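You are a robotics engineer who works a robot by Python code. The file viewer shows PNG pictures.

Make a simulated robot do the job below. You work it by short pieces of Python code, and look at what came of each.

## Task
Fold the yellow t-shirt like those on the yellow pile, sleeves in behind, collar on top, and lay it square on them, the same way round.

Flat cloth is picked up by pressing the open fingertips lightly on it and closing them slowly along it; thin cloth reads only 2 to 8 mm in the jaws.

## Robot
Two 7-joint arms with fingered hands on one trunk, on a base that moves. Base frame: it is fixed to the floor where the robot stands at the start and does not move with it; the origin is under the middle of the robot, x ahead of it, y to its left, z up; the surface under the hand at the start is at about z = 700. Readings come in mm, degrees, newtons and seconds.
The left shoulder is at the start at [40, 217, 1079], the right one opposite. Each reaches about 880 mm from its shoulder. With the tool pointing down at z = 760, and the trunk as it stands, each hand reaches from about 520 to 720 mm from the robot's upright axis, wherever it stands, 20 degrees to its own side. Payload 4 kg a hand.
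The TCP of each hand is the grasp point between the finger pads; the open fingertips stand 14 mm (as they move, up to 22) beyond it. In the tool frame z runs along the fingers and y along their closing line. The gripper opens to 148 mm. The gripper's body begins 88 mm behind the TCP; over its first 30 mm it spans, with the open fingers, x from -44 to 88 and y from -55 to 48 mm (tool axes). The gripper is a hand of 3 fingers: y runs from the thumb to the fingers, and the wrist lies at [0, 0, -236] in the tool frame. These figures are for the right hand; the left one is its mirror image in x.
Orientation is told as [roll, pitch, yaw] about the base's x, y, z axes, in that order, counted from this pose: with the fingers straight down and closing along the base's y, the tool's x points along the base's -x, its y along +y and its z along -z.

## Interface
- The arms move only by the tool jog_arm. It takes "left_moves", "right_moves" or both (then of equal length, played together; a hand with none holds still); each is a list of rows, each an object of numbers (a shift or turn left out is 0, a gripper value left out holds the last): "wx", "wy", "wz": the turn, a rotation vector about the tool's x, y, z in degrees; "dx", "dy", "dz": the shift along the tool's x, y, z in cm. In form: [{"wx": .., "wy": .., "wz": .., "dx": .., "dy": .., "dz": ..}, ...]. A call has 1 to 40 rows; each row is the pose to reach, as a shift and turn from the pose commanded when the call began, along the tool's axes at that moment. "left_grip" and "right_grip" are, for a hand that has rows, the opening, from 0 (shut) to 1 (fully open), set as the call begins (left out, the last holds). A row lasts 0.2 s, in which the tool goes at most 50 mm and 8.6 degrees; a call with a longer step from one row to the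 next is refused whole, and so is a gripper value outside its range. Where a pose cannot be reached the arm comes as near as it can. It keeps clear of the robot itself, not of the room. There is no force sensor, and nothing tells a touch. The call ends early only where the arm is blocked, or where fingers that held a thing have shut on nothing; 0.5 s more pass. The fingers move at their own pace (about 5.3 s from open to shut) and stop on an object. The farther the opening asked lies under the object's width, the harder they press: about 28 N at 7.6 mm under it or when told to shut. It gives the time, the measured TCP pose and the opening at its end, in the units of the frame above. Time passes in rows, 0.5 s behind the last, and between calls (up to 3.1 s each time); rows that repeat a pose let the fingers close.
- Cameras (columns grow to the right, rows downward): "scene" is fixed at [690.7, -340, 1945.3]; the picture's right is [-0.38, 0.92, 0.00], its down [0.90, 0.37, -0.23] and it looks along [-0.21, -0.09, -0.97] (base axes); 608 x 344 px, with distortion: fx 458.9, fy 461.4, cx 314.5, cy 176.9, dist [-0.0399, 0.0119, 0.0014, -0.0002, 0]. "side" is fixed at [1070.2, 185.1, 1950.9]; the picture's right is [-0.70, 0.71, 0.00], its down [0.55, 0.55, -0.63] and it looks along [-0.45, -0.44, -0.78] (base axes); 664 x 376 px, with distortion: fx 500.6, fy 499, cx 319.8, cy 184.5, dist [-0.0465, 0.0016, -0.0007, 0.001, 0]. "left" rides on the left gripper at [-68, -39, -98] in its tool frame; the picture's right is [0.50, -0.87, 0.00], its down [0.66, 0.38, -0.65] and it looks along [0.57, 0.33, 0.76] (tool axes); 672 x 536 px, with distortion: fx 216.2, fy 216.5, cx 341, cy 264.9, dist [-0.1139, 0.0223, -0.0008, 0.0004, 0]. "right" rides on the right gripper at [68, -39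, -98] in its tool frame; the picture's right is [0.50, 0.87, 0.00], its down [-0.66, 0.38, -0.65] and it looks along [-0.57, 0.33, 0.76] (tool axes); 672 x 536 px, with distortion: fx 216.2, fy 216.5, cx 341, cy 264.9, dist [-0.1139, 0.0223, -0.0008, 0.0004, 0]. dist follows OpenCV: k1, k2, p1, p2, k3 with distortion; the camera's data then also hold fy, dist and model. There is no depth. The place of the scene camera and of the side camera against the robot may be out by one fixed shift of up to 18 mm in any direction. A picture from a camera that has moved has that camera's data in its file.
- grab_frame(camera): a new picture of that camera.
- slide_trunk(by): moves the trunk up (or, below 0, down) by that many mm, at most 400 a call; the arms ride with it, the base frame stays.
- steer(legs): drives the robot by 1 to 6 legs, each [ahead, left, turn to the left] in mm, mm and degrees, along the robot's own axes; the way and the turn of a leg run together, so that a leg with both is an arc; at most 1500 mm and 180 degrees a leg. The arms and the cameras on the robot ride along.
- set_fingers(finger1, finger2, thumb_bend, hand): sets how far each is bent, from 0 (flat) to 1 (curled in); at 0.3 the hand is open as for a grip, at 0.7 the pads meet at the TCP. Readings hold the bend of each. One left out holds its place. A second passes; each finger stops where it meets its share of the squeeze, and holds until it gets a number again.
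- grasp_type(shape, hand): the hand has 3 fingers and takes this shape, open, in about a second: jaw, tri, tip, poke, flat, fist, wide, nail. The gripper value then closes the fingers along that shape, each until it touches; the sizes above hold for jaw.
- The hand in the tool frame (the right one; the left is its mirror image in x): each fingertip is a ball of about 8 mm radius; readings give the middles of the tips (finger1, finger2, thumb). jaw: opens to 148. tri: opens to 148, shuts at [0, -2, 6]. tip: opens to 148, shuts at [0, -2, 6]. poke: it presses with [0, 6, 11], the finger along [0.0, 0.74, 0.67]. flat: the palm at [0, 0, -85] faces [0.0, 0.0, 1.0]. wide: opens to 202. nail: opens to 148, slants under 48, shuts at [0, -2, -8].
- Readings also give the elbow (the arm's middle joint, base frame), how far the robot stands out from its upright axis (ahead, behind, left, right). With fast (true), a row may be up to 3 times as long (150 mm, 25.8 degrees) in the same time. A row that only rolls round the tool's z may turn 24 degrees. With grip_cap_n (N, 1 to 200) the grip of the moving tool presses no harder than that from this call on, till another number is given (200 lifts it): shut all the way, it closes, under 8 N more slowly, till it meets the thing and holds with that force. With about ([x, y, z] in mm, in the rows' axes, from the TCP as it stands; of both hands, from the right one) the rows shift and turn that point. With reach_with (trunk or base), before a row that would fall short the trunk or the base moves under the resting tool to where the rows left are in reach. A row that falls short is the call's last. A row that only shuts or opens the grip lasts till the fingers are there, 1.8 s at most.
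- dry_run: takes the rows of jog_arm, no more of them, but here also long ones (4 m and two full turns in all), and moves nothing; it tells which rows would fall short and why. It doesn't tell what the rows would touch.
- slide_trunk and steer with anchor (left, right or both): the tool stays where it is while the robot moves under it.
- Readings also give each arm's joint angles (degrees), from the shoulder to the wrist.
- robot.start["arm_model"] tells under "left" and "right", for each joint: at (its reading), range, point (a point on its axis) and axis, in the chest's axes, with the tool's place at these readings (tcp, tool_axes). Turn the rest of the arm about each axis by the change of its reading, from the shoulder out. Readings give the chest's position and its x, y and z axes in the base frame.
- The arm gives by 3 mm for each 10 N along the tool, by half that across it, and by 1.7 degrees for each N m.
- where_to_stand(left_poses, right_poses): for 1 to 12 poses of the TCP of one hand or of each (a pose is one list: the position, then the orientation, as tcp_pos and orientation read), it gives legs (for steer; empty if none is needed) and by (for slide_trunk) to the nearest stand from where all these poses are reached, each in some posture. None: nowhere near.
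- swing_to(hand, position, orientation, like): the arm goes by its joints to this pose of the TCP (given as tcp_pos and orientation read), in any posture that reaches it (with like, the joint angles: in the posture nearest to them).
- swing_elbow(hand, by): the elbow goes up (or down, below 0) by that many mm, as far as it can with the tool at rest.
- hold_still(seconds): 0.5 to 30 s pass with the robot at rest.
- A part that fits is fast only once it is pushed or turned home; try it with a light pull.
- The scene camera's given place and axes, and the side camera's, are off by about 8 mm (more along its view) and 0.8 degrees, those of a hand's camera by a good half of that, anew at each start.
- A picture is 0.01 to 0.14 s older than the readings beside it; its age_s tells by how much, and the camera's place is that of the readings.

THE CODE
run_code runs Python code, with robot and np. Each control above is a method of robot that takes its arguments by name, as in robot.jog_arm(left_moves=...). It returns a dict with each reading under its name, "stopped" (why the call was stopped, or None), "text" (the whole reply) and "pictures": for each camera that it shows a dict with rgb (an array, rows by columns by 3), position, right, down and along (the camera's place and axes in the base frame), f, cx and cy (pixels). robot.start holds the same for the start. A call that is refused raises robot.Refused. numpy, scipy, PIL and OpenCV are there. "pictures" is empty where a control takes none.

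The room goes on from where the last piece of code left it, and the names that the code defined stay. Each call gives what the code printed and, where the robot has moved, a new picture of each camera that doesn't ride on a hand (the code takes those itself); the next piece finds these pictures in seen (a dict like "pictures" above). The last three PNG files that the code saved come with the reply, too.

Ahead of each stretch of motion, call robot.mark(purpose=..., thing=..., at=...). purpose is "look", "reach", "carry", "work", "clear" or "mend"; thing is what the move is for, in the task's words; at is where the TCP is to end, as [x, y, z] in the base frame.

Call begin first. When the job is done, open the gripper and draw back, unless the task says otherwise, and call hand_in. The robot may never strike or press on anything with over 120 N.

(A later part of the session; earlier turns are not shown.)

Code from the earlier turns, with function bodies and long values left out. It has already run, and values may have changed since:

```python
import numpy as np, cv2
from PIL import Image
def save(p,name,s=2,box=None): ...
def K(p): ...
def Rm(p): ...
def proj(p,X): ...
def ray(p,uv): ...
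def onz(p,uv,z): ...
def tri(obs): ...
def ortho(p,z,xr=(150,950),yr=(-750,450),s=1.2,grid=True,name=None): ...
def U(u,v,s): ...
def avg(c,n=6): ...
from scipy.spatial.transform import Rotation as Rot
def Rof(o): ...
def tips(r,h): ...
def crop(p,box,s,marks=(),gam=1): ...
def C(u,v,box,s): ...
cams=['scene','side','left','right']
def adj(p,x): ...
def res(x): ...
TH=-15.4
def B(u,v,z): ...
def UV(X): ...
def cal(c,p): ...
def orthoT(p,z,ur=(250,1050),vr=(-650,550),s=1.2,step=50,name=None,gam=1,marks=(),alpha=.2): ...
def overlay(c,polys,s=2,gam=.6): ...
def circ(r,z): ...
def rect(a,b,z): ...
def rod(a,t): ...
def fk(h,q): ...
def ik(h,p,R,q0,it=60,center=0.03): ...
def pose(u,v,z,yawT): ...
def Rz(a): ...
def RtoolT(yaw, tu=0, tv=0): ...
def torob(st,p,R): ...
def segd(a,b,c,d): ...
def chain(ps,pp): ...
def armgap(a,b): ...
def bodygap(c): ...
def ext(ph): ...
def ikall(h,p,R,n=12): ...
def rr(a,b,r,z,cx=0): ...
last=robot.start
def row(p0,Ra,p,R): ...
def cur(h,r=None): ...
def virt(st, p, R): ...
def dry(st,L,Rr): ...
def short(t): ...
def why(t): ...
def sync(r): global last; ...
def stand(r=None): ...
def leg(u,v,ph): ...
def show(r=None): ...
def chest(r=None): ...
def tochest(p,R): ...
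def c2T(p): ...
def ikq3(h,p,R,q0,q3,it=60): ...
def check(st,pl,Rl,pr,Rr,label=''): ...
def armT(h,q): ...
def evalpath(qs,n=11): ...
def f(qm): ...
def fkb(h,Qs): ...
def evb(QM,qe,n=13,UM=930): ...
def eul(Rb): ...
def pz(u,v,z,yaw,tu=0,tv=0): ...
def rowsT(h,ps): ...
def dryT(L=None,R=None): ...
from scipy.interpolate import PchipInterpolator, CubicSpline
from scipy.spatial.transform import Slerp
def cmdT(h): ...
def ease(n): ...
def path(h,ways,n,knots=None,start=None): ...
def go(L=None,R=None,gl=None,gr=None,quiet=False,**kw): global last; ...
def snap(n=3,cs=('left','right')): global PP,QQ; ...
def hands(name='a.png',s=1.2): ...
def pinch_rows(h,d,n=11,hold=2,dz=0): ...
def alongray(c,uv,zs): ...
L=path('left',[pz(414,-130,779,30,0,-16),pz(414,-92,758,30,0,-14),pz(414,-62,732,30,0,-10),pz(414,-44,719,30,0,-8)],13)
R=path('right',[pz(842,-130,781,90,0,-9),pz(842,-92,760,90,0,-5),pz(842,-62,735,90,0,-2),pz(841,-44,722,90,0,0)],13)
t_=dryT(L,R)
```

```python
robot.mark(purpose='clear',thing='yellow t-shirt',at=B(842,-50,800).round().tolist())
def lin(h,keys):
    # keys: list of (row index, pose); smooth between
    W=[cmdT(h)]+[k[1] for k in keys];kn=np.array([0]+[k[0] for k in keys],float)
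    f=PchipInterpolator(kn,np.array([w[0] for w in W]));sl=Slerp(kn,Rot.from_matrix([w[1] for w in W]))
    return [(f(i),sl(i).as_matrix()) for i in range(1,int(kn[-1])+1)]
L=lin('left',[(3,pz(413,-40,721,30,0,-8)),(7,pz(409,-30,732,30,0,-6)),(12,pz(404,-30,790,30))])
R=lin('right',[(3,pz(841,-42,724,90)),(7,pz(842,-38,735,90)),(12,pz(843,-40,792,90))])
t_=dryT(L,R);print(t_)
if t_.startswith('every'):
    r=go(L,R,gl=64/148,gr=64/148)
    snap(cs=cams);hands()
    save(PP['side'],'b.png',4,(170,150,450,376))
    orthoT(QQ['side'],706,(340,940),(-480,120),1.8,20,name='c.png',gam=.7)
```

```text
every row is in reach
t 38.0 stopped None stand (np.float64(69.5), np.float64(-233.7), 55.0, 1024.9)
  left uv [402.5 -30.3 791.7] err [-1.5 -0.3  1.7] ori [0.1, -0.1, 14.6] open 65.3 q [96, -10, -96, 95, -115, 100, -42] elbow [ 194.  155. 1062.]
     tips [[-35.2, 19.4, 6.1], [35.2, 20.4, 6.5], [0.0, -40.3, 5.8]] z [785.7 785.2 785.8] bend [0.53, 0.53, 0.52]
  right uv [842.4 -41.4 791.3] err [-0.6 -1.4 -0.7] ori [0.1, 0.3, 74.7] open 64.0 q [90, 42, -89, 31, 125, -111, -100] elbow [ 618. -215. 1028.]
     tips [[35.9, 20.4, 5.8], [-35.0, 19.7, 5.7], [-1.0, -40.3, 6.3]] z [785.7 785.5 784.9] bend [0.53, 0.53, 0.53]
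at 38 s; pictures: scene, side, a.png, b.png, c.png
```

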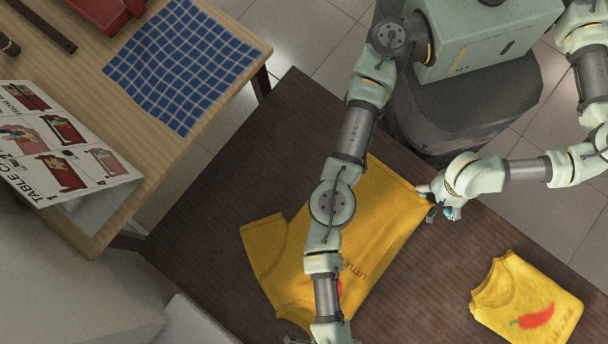

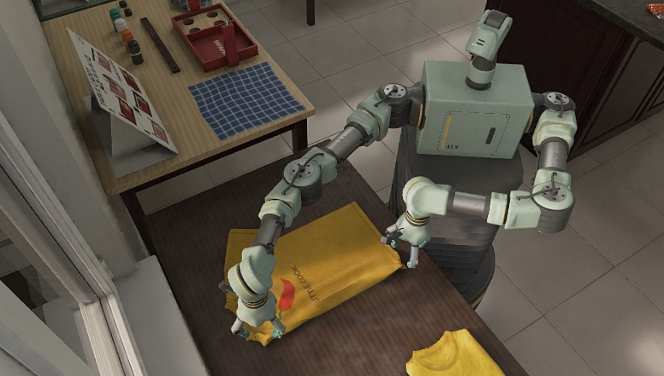

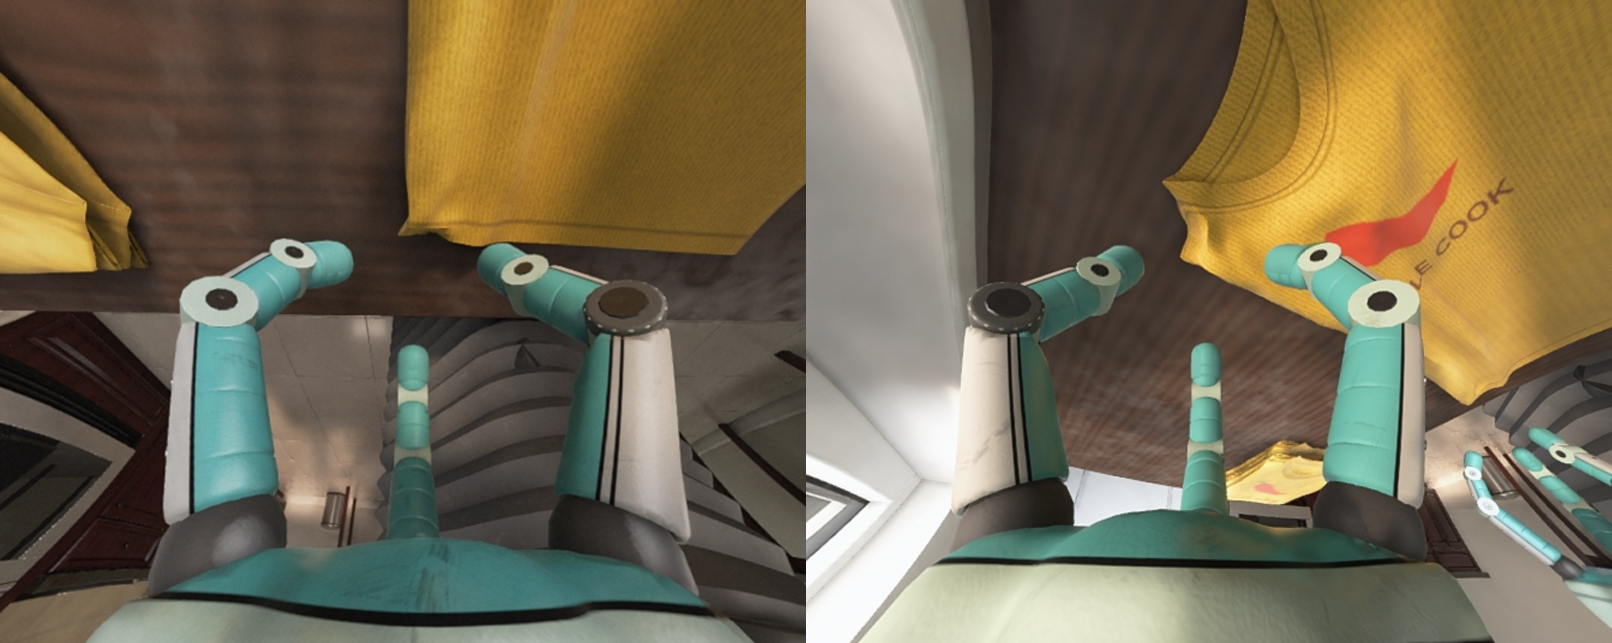

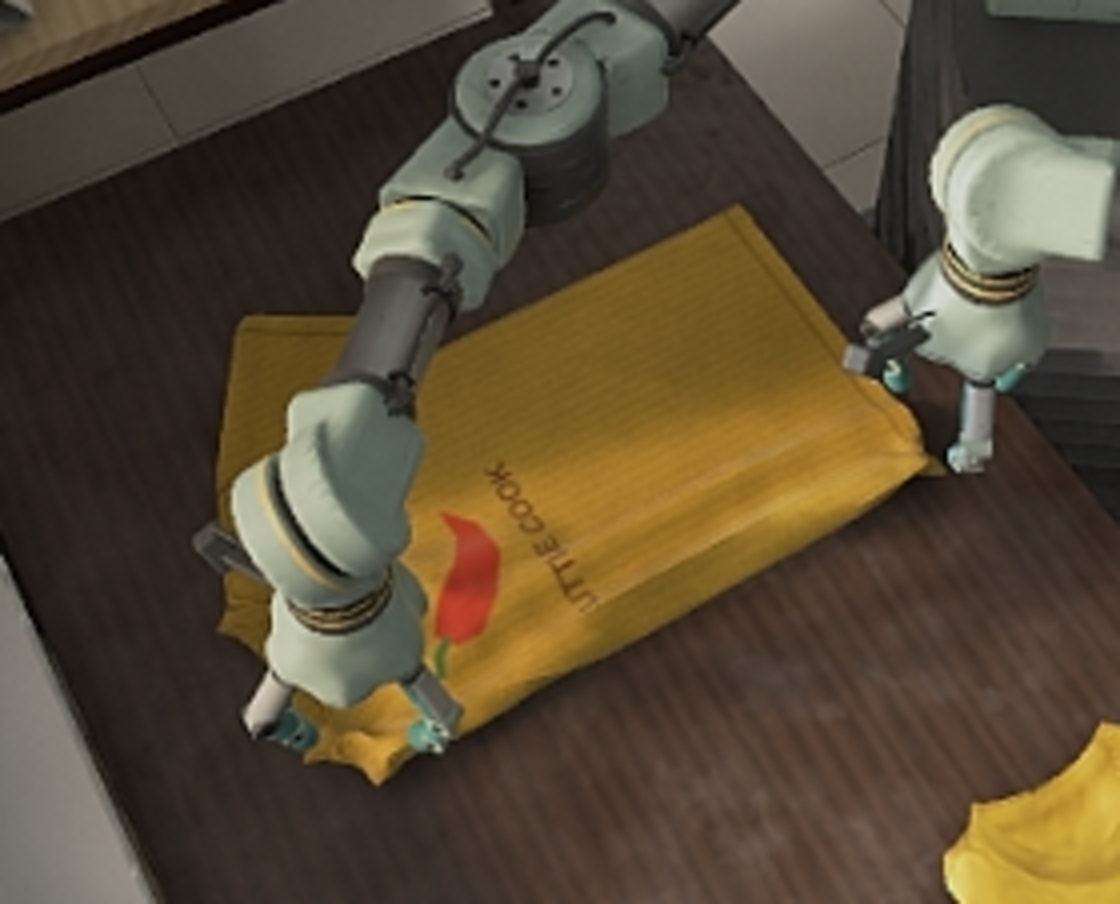

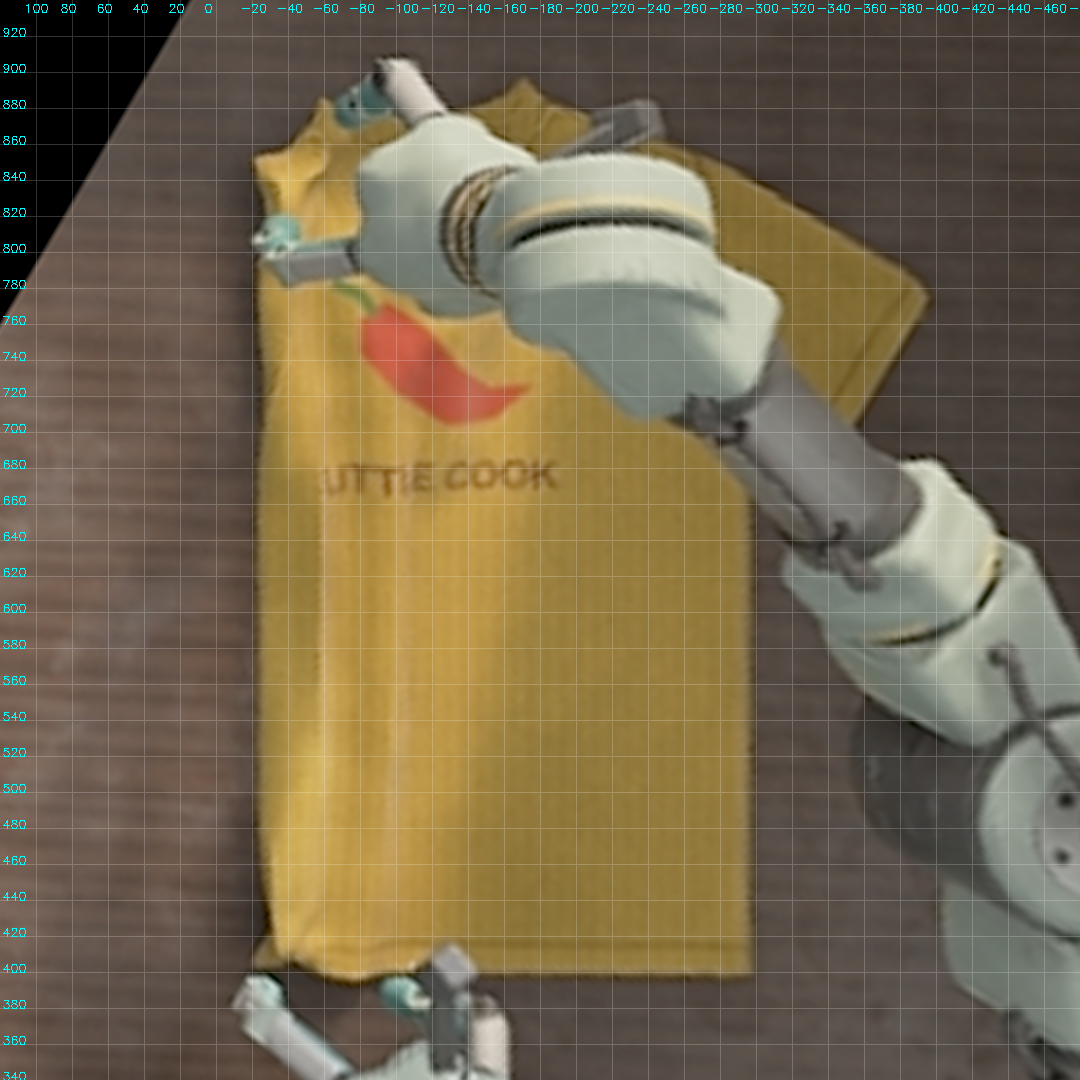

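```python
VF2=-215
robot.mark(purpose='reach',thing='yellow t-shirt, right shoulder and hem',at=B(862,VF2,722).round().tolist())
l=leg(69.5,-338,55);print(l)
r=robot.steer(legs=[l]);sync(r);show()
L=path('left',[pz(401,VF2+12,765,30),pz(401,VF2,738,30)],8,[0,.7,1]);R=path('right',[pz(859,VF2+12,765,90),pz(862,VF2,738,90)],8,[0,.7,1])
print(dryT(L+[pz(401,VF2,713,30),pz(415,VF2+24,713,30),pz(415,-100,810,30,0,15),pz(415,-5,897,30,0,30)],R+[pz(862,VF2,715,90),pz(848,VF2+24,715,90),pz(848,-100,810,90,0,22),pz(848,-5,897,90,0,42)]))
snap(cs=cams)
a=orthoT(QQ['side'],706,(340,940),(-420,20),1.8,20,gam=.7);b=orthoT(QQ['scene'],706,(340,940),(-420,20),1.8,20,gam=.7)
Image.fromarray(np.hstack([a,b])).save('c.png');hands()
```

```text
[-85.38137483215233, -59.82539642623251, 0.0]
t 39.9 stopped None stand (np.float64(69.5), np.float64(-343.7), 54.9, 1024.9)
  left uv [ 401.7 -133.9  791.5] err [0. 0. 0.] ori [0.1, -0.1, 14.6] open 65.1 q [96, -10, -96, 95, -115, 100, -42] elbow [ 193.   51. 1062.]
     tips [[-35.2, 19.4, 6.1], [35.2, 20.4, 6.5], [0.0, -40.3, 5.8]] z [785.5 785.  785.6] bend [0.53, 0.53, 0.52]
  right uv [ 841.4 -144.7  791. ] err [0. 0. 0.] ori [0.1, 0.3, 74.8] open 64.0 q [90, 42, -89, 31, 125, -111, -100] elbow [ 618. -319. 1028.]
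     tips [[35.9, 20.4, 5.8], [-35.0, 19.7, 5.7], [-1.0, -40.3, 6.3]] z [785.4 785.2 784.6] bend [0.53, 0.53, 0.53]
every row is in reach
at 40 s; pictures: scene, side, c.png, a.png
```

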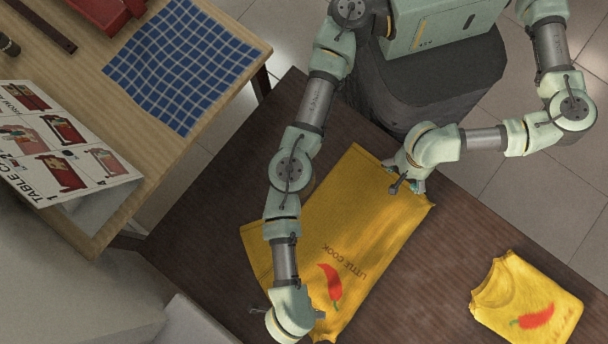

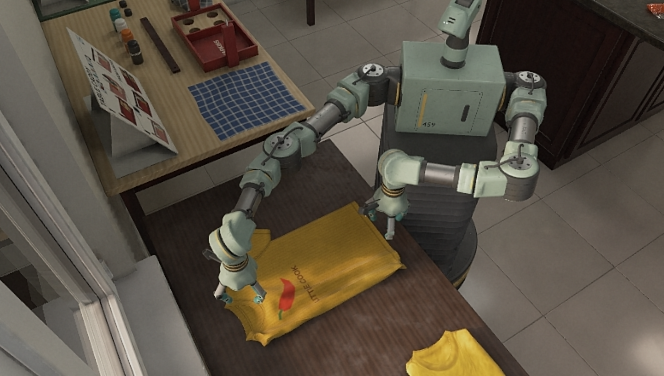

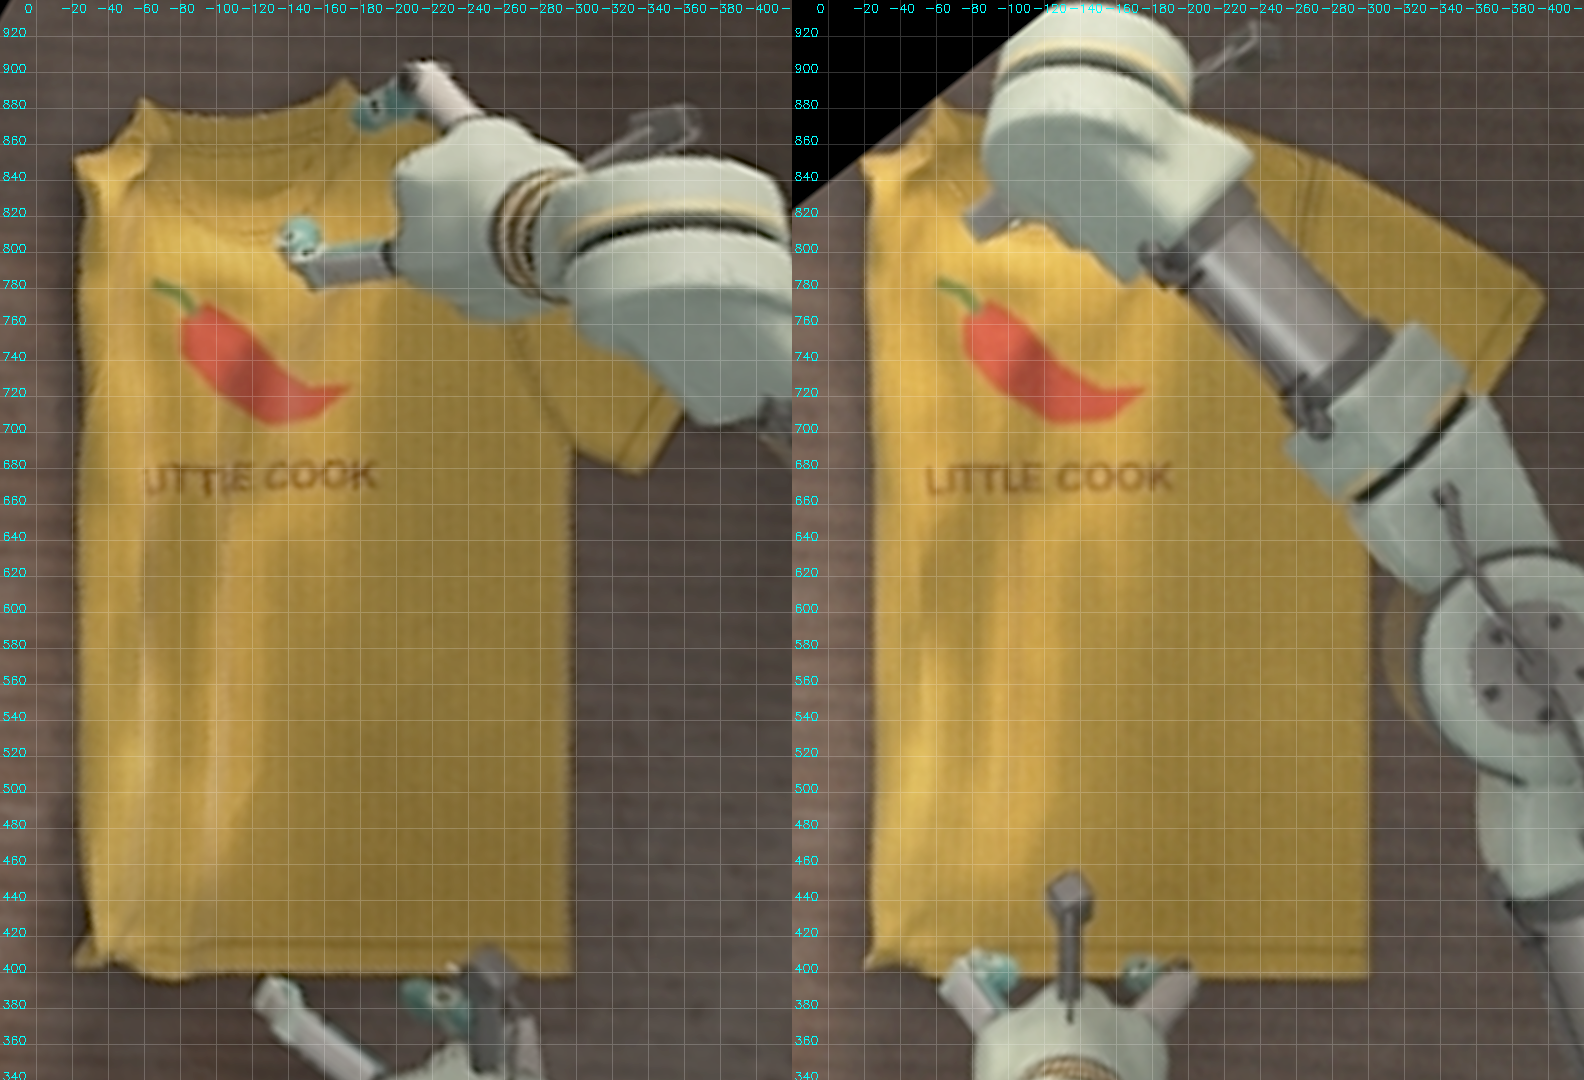

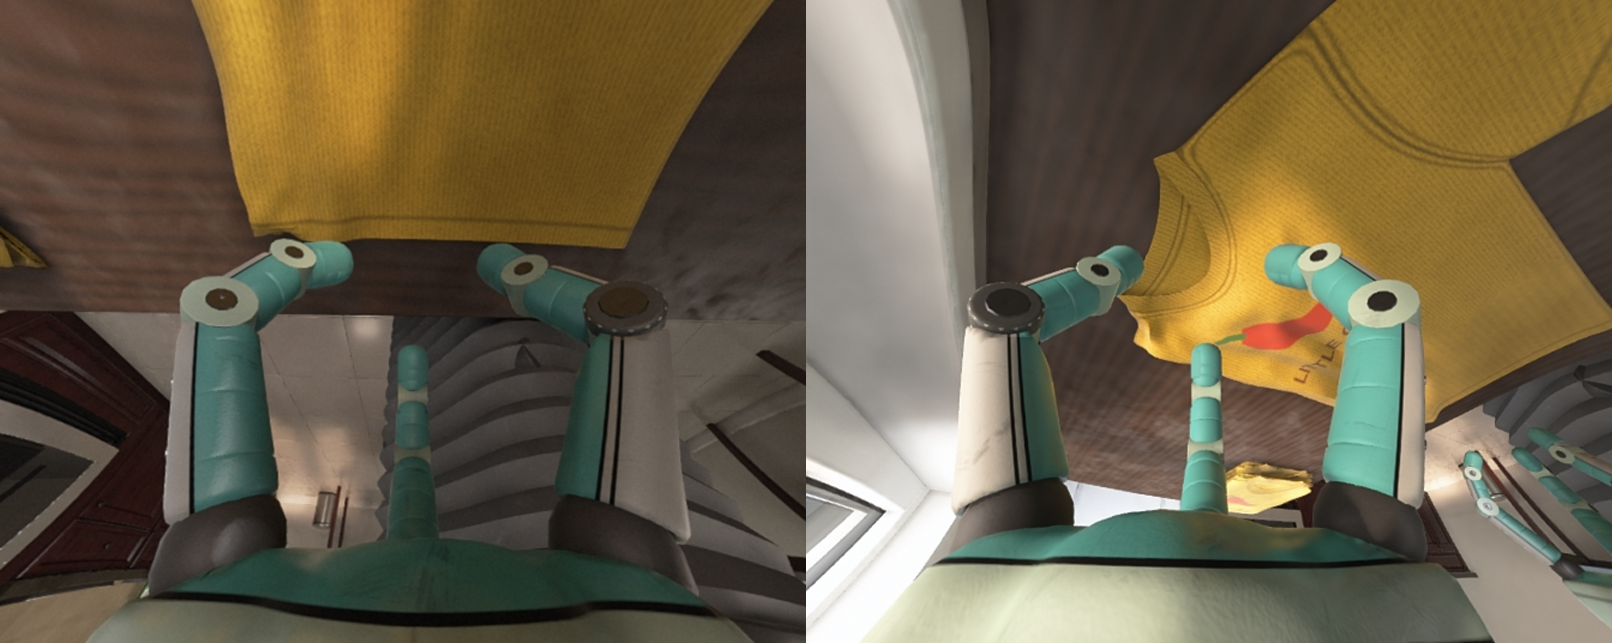

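```python
def stand(r=None):
    r=r or last; hd=r['robot x, y, heading'][2]; a=UV(np.array(r['chest position'])-Rz(hd)@[5,0,0]); return (round(float(a[0]),1),round(float(a[1]),1),round(hd-TH,1),r['chest position'][2])
L=lin('left',[(3,pz(400,-165,780,30)),(6,pz(399,VF2+2,745,30)),(8,pz(399,VF2,724,30)),(11,pz(399,VF2,714.3,30))])
R=lin('right',[(3,pz(850,-170,780,90)),(6,pz(860,VF2+2,745,90)),(8,pz(861,VF2,724,90)),(11,pz(861,VF2,715,90))])
t_=dryT(L,R);print(t_)
if t_.startswith('every'):
    r=go(L,R)
    snap();hands()
    a=orthoT(QQ['left'],703,(330,530),(-320,-110),3.5,20);b=orthoT(QQ['right'],703,(740,940),(-320,-110),3.5,20)
    Image.fromarray(np.hstack([a,b])).save('b.png')
```

```text
every row is in reach
t 42.7 stopped None stand (70.2, -343.8, 54.9, 1025.0)
  left uv [ 399.2 -215.5  715.7] err [ 0.2 -0.5  1.4] ori [0.1, -0.2, 14.6] open 65.1 q [88, -20, -102, 94, -122, 95, -29] elbow [2.300e+02 1.000e+00 1.008e+03]
     tips [[-35.2, 19.4, 6.1], [35.2, 20.4, 6.5], [0.0, -40.3, 5.8]] z [709.8 709.1 709.8] bend [0.53, 0.53, 0.52]
  right uv [ 860.4 -215.4  717.3] err [-0.6 -0.4  2.3] ori [0.2, 0.0, 74.8] open 64.0 q [81, 50, -86, 36, 120, -101, -108] elbow [ 629. -374.  988.]
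     tips [[35.9, 20.4, 5.8], [-35.0, 19.7, 5.7], [-1.0, -40.3, 6.3]] z [711.6 711.7 710.9] bend [0.52, 0.53, 0.53]
at 43 s; pictures: scene, side, a.png, b.png
```

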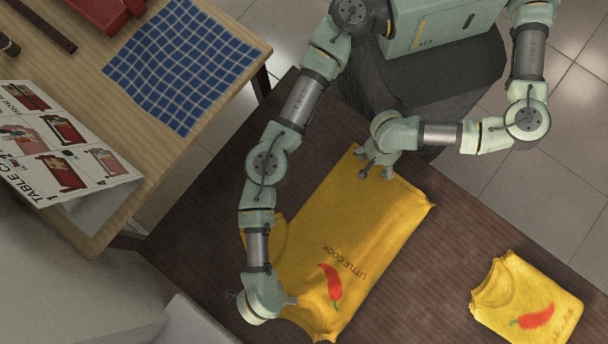

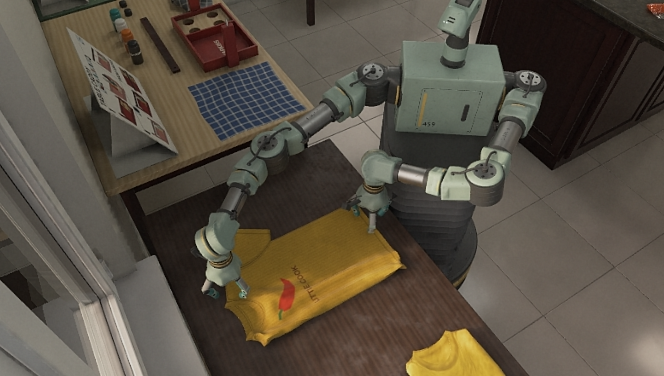

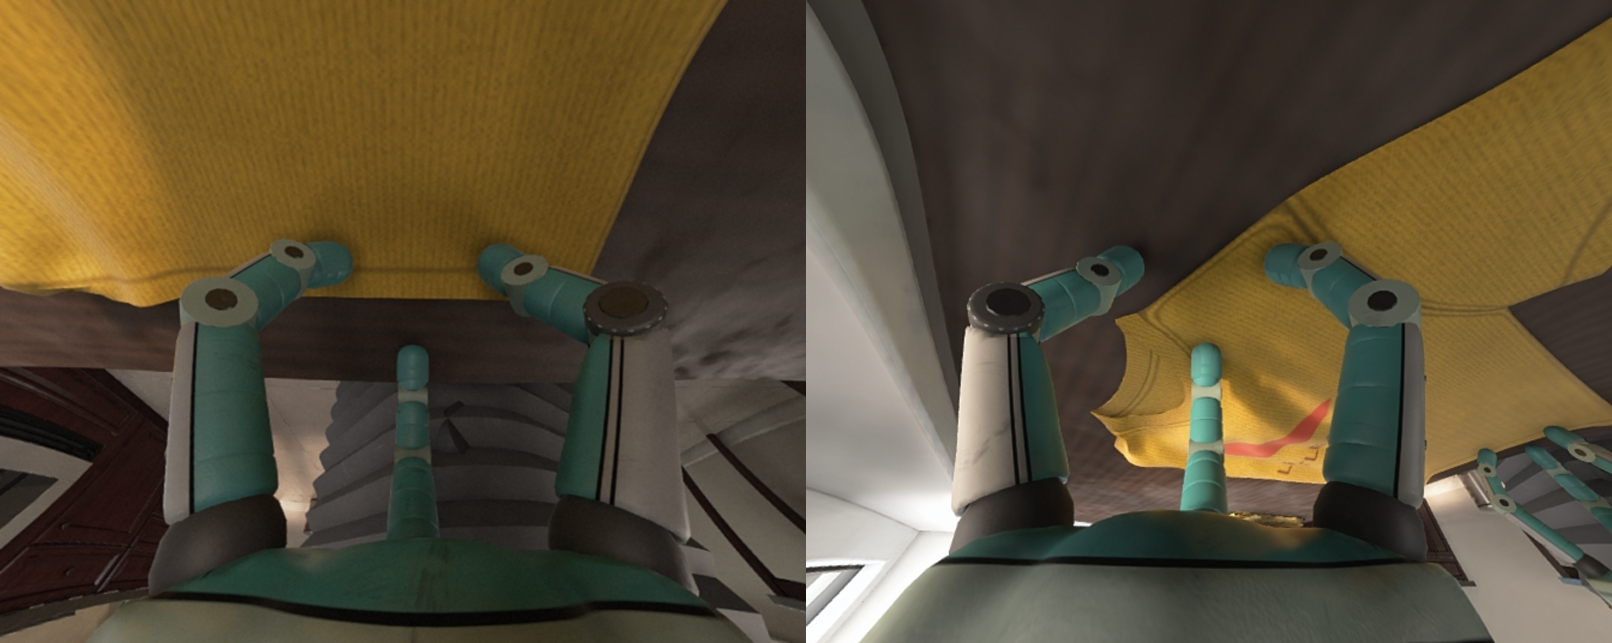

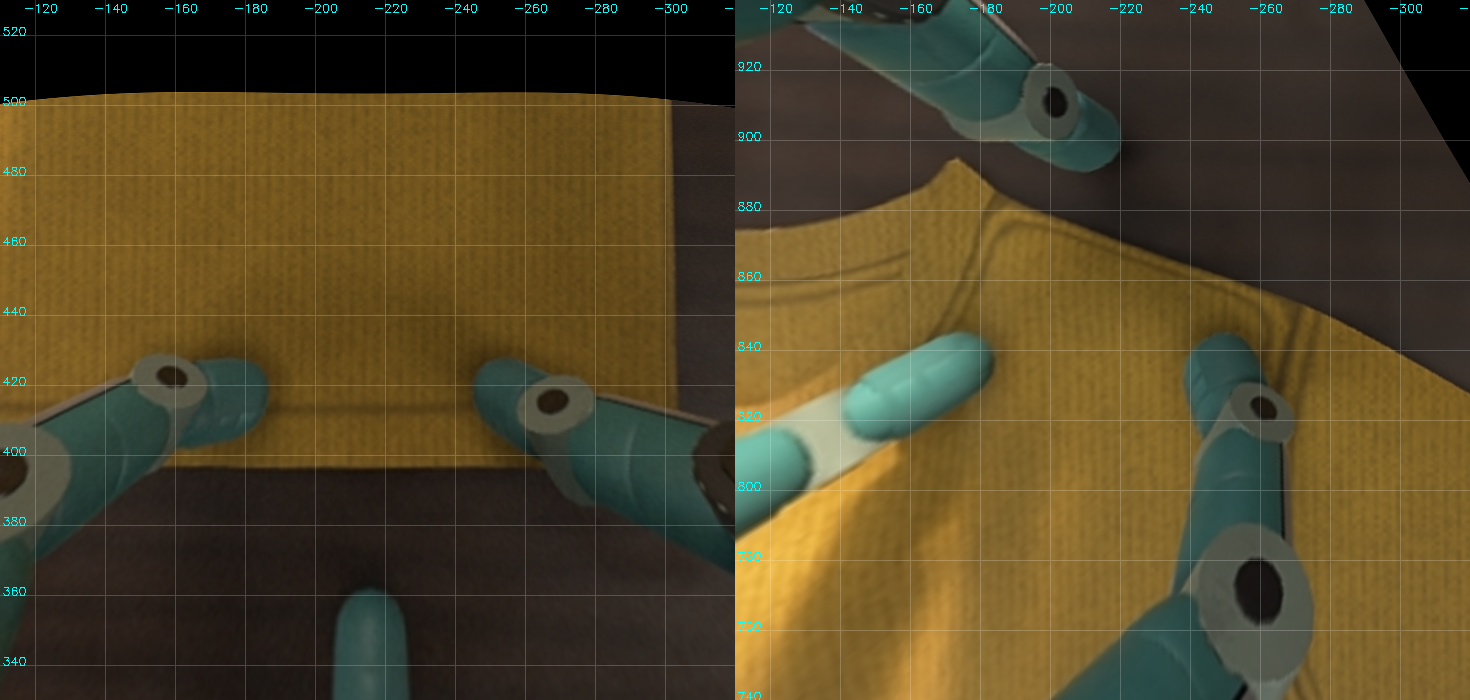

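```python
robot.mark(purpose='work',thing='yellow t-shirt, pinch the right fold line',at=B(847,VF2+24,715).round().tolist())
L=pinch_rows('left',(14,24));L=[(p-[0,0,.7],R_) for p,R_ in L]
r=go(L,pinch_rows('right',(-14,24)),gl=0,gr=0)
snap();hands()
Image.fromarray(np.vstack([crop(PP['left'],(220,150,460,310),4,gam=.7),crop(PP['right'],(220,150,460,310),4,gam=.7)])).save('b.png')
```

```text
t 45.9 stopped None stand (70.4, -343.8, 54.9, 1024.9)
  left uv [ 414.2 -191.7  716.4] err [ 1.2 -0.7  2.8] ori [0.0, -0.2, 14.6] open 0.0 q [89, -18, -102, 90, -120, 94, -34] elbow [ 226.    9. 1011.]
     tips [[-10.2, 7.5, 5.6], [7.1, 5.3, 7.3], [0.2, -5.8, 6.6]] z [710.8 709.1 709.8] bend [0.68, 0.69, 0.7]
  right uv [ 846.5 -191.1  717.4] err [-0.5 -0.1  2.4] ori [0.1, 0.1, 74.8] open 0.0 q [81, 49, -86, 40, 119, -101, -104] elbow [ 628. -367.  987.]
     tips [[10.9, 8.1, 5.7], [-8.9, 7.4, 5.5], [0.3, -3.5, 6.8]] z [711.7 711.9 710.6] bend [0.67, 0.68, 0.7]
at 46 s; pictures: scene, side, a.png, b.png
```

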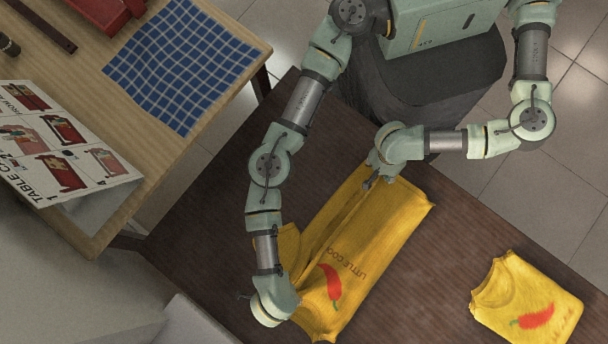

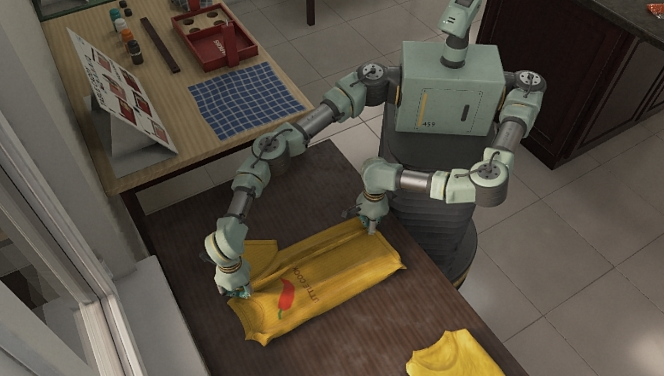

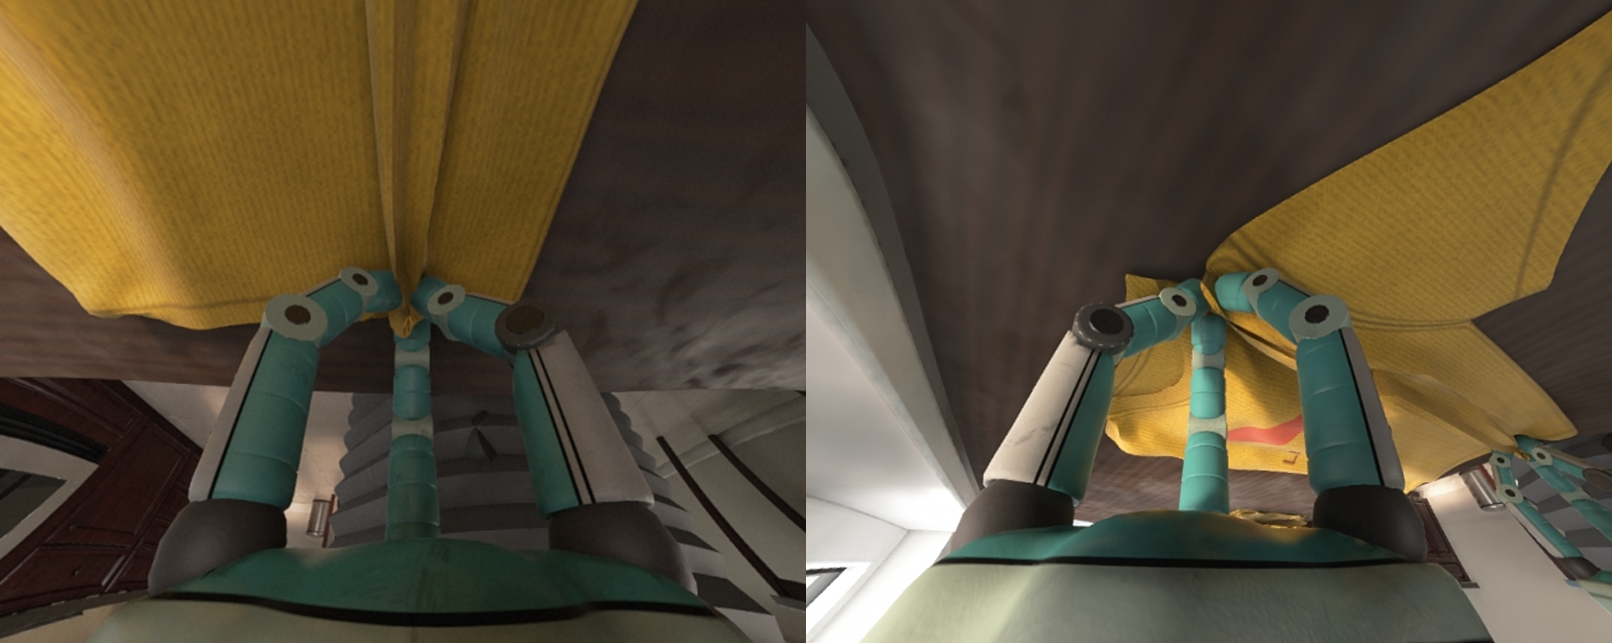

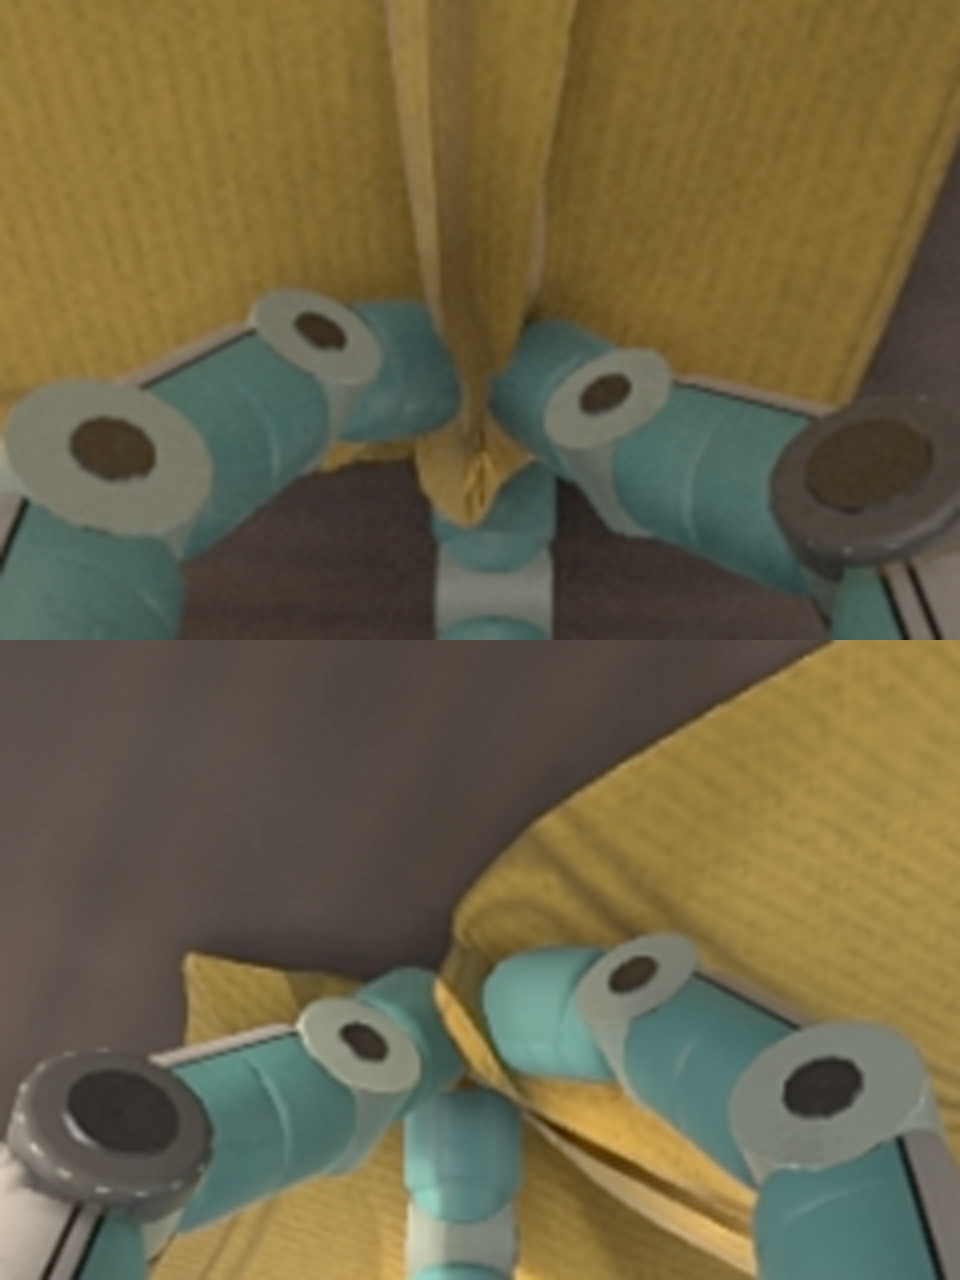

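```python
V0=VF2+24
robot.mark(purpose='work',thing='yellow t-shirt, fold the right sleeve in behind',at=B(847,V0+180,895).round().tolist())
L=path('left',[pz(413,V0+18,740,30,0,3),pz(413,V0+110,828,30,0,14)],10);R=path('right',[pz(848,V0+18,741,90,0,4),pz(848,V0+110,829,90,0,24)],10)
t_=dryT(L,R);print(t_)
if t_.startswith('every'):
    r=go(L,R)
    snap(cs=cams);hands()
    save(PP['side'],'b.png',4,(170,150,450,376))
```

```text
every row is in reach
t 49.4 stopped None stand (71.2, -343.1, 54.9, 1024.6)
  left uv [413.1 -81.2 828.3] err [ 0.1 -0.2  0.3] ori [12.3, -7.0, 13.7] open 0.0 q [107, -12, -101, 91, -116, 104, -46] elbow [ 196.   31. 1120.]
     tips [[-10.2, 7.5, 5.6], [6.9, 4.1, 5.3], [0.2, -5.8, 6.6]] z [825.7 823.2 820.6] bend [0.68, 0.69, 0.7]
  right uv [849.1 -81.7 828.5] err [ 1.1 -0.7 -0.5] ori [0.1, -23.9, 74.7] open 0.0 q [89, 47, -79, 37, 126, -94, -108] elbow [ 626. -353. 1026.]
     tips [[10.9, 8.1, 5.7], [-8.9, 7.4, 5.5], [0.3, -3.5, 6.8]] z [818.9 827.1 822.2] bend [0.67, 0.68, 0.7]
at 50 s; pictures: scene, side, a.png, b.png
```

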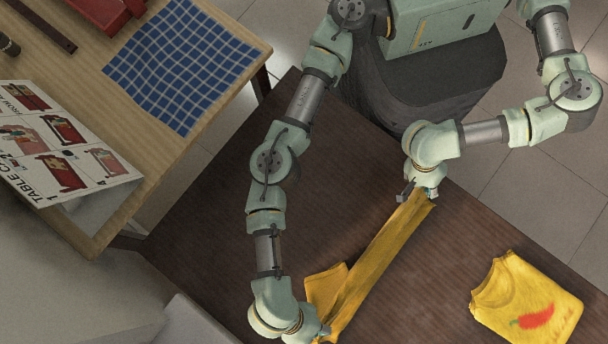

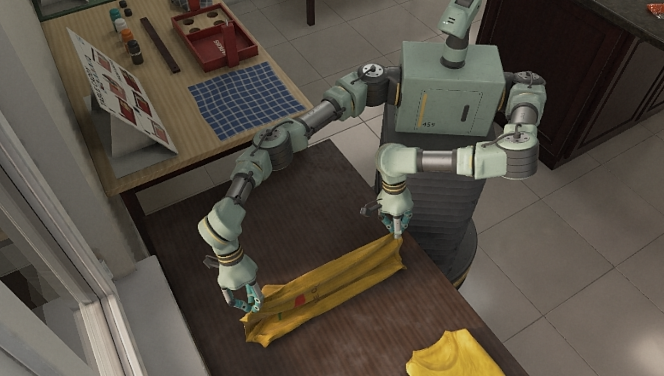

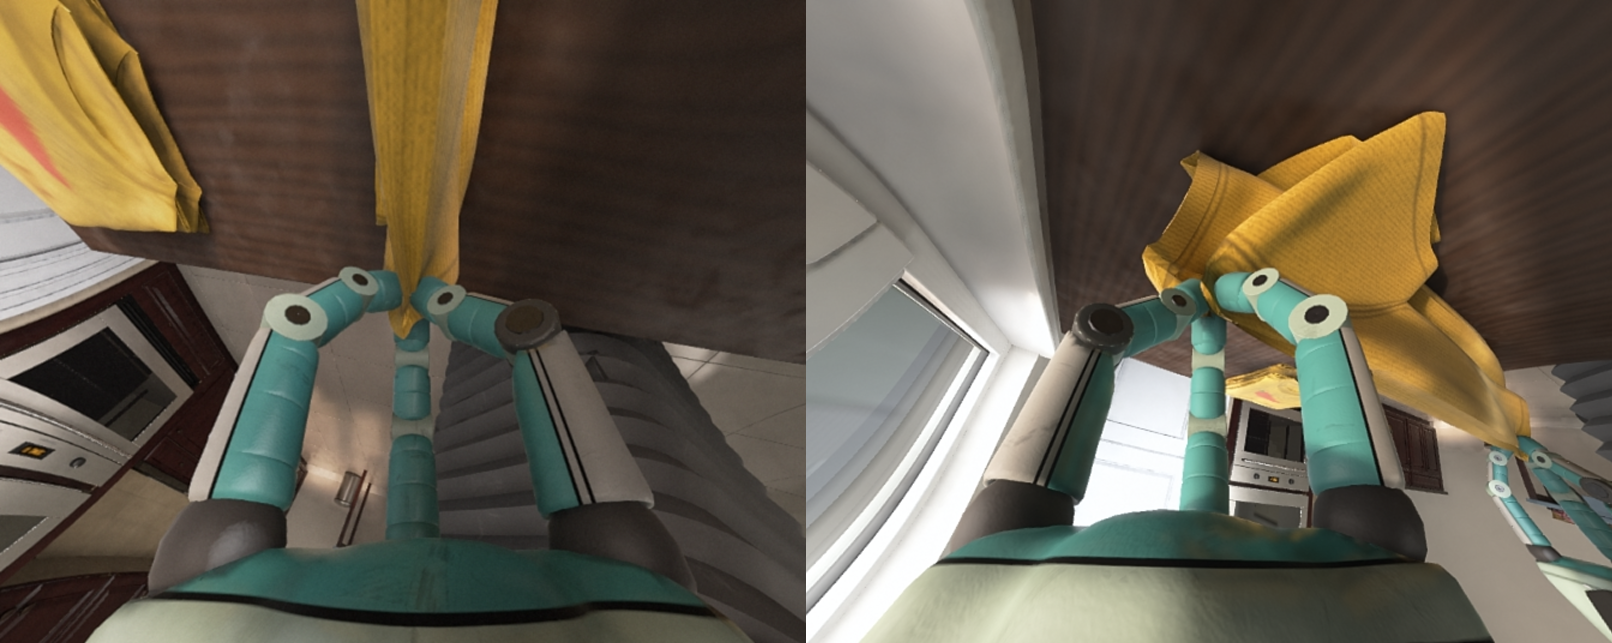

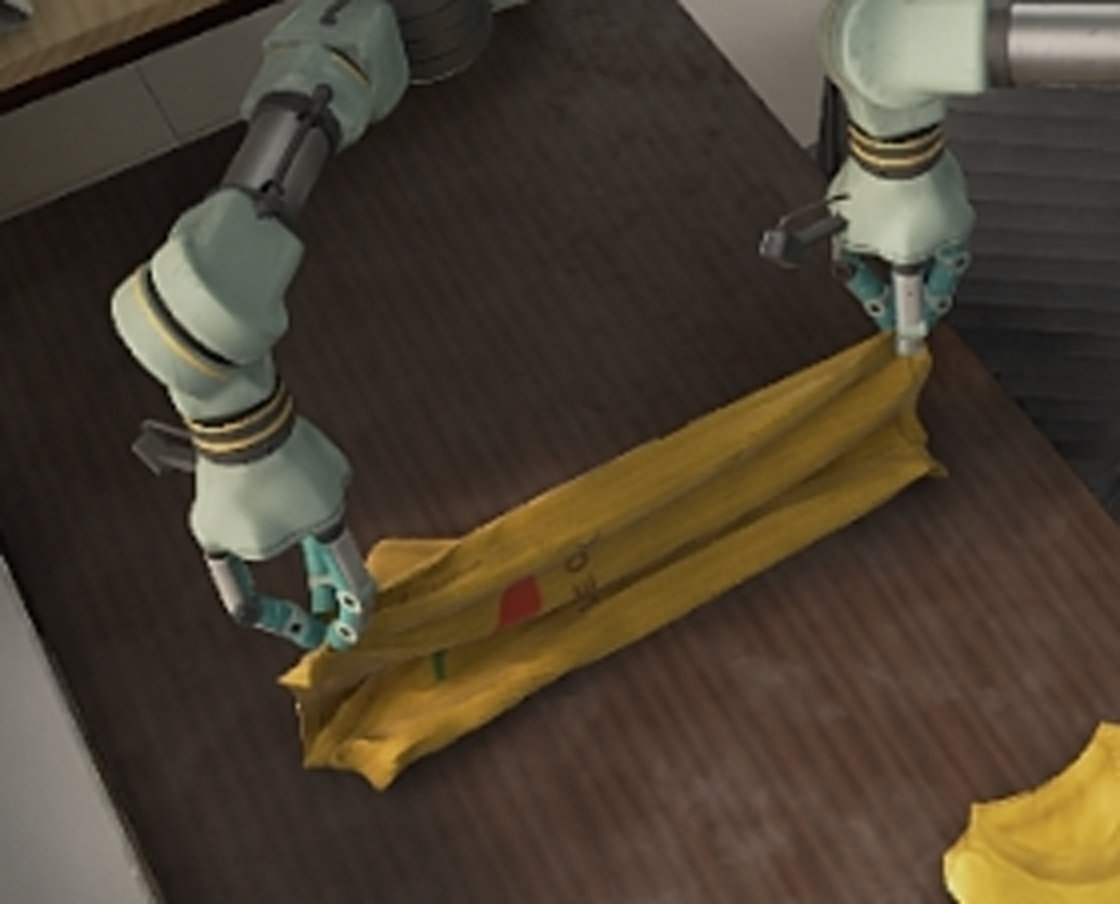

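```python
L=path('left',[pz(413,V0+178,897,30,0,22)],8);R=path('right',[pz(848,V0+178,900,90,0,40)],8)
t_=dryT(L,R);print(t_)
if t_.startswith('every'):
    r=go(L,R)
    snap(cs=cams);hands()
    save(PP['side'],'b.png',4,(170,150,450,376));save(PP['scene'],'c.png',5,(270,150,490,344))
```

```text
every row is in reach
t 51.8 stopped None stand (71.1, -342.9, 54.9, 1024.6)
  left uv [413.1 -12.8 897.3] err [0.1 0.2 0.3] ori [19.3, -10.9, 12.8] open 0.0 q [116, -9, -103, 88, -114, 107, -56] elbow [ 170.   30. 1177.]
     tips [[-10.2, 7.5, 5.6], [6.9, 4.1, 5.3], [0.2, -5.8, 6.6]] z [896.5 892.4 889.3] bend [0.68, 0.7, 0.7]
  right uv [849.4 -13.  899.9] err [ 1.4  0.  -0.1] ori [0.1, -39.9, 74.5] open 0.0 q [91, 42, -70, 31, 129, -88, -114] elbow [ 619. -327. 1042.]
     tips [[11.3, 8.3, 5.4], [-8.9, 7.4, 5.5], [0.3, -3.5, 6.8]] z [888.5 901.4 894.5] bend [0.67, 0.68, 0.7]
at 52 s; pictures: scene, side, a.png, b.png, c.png
```

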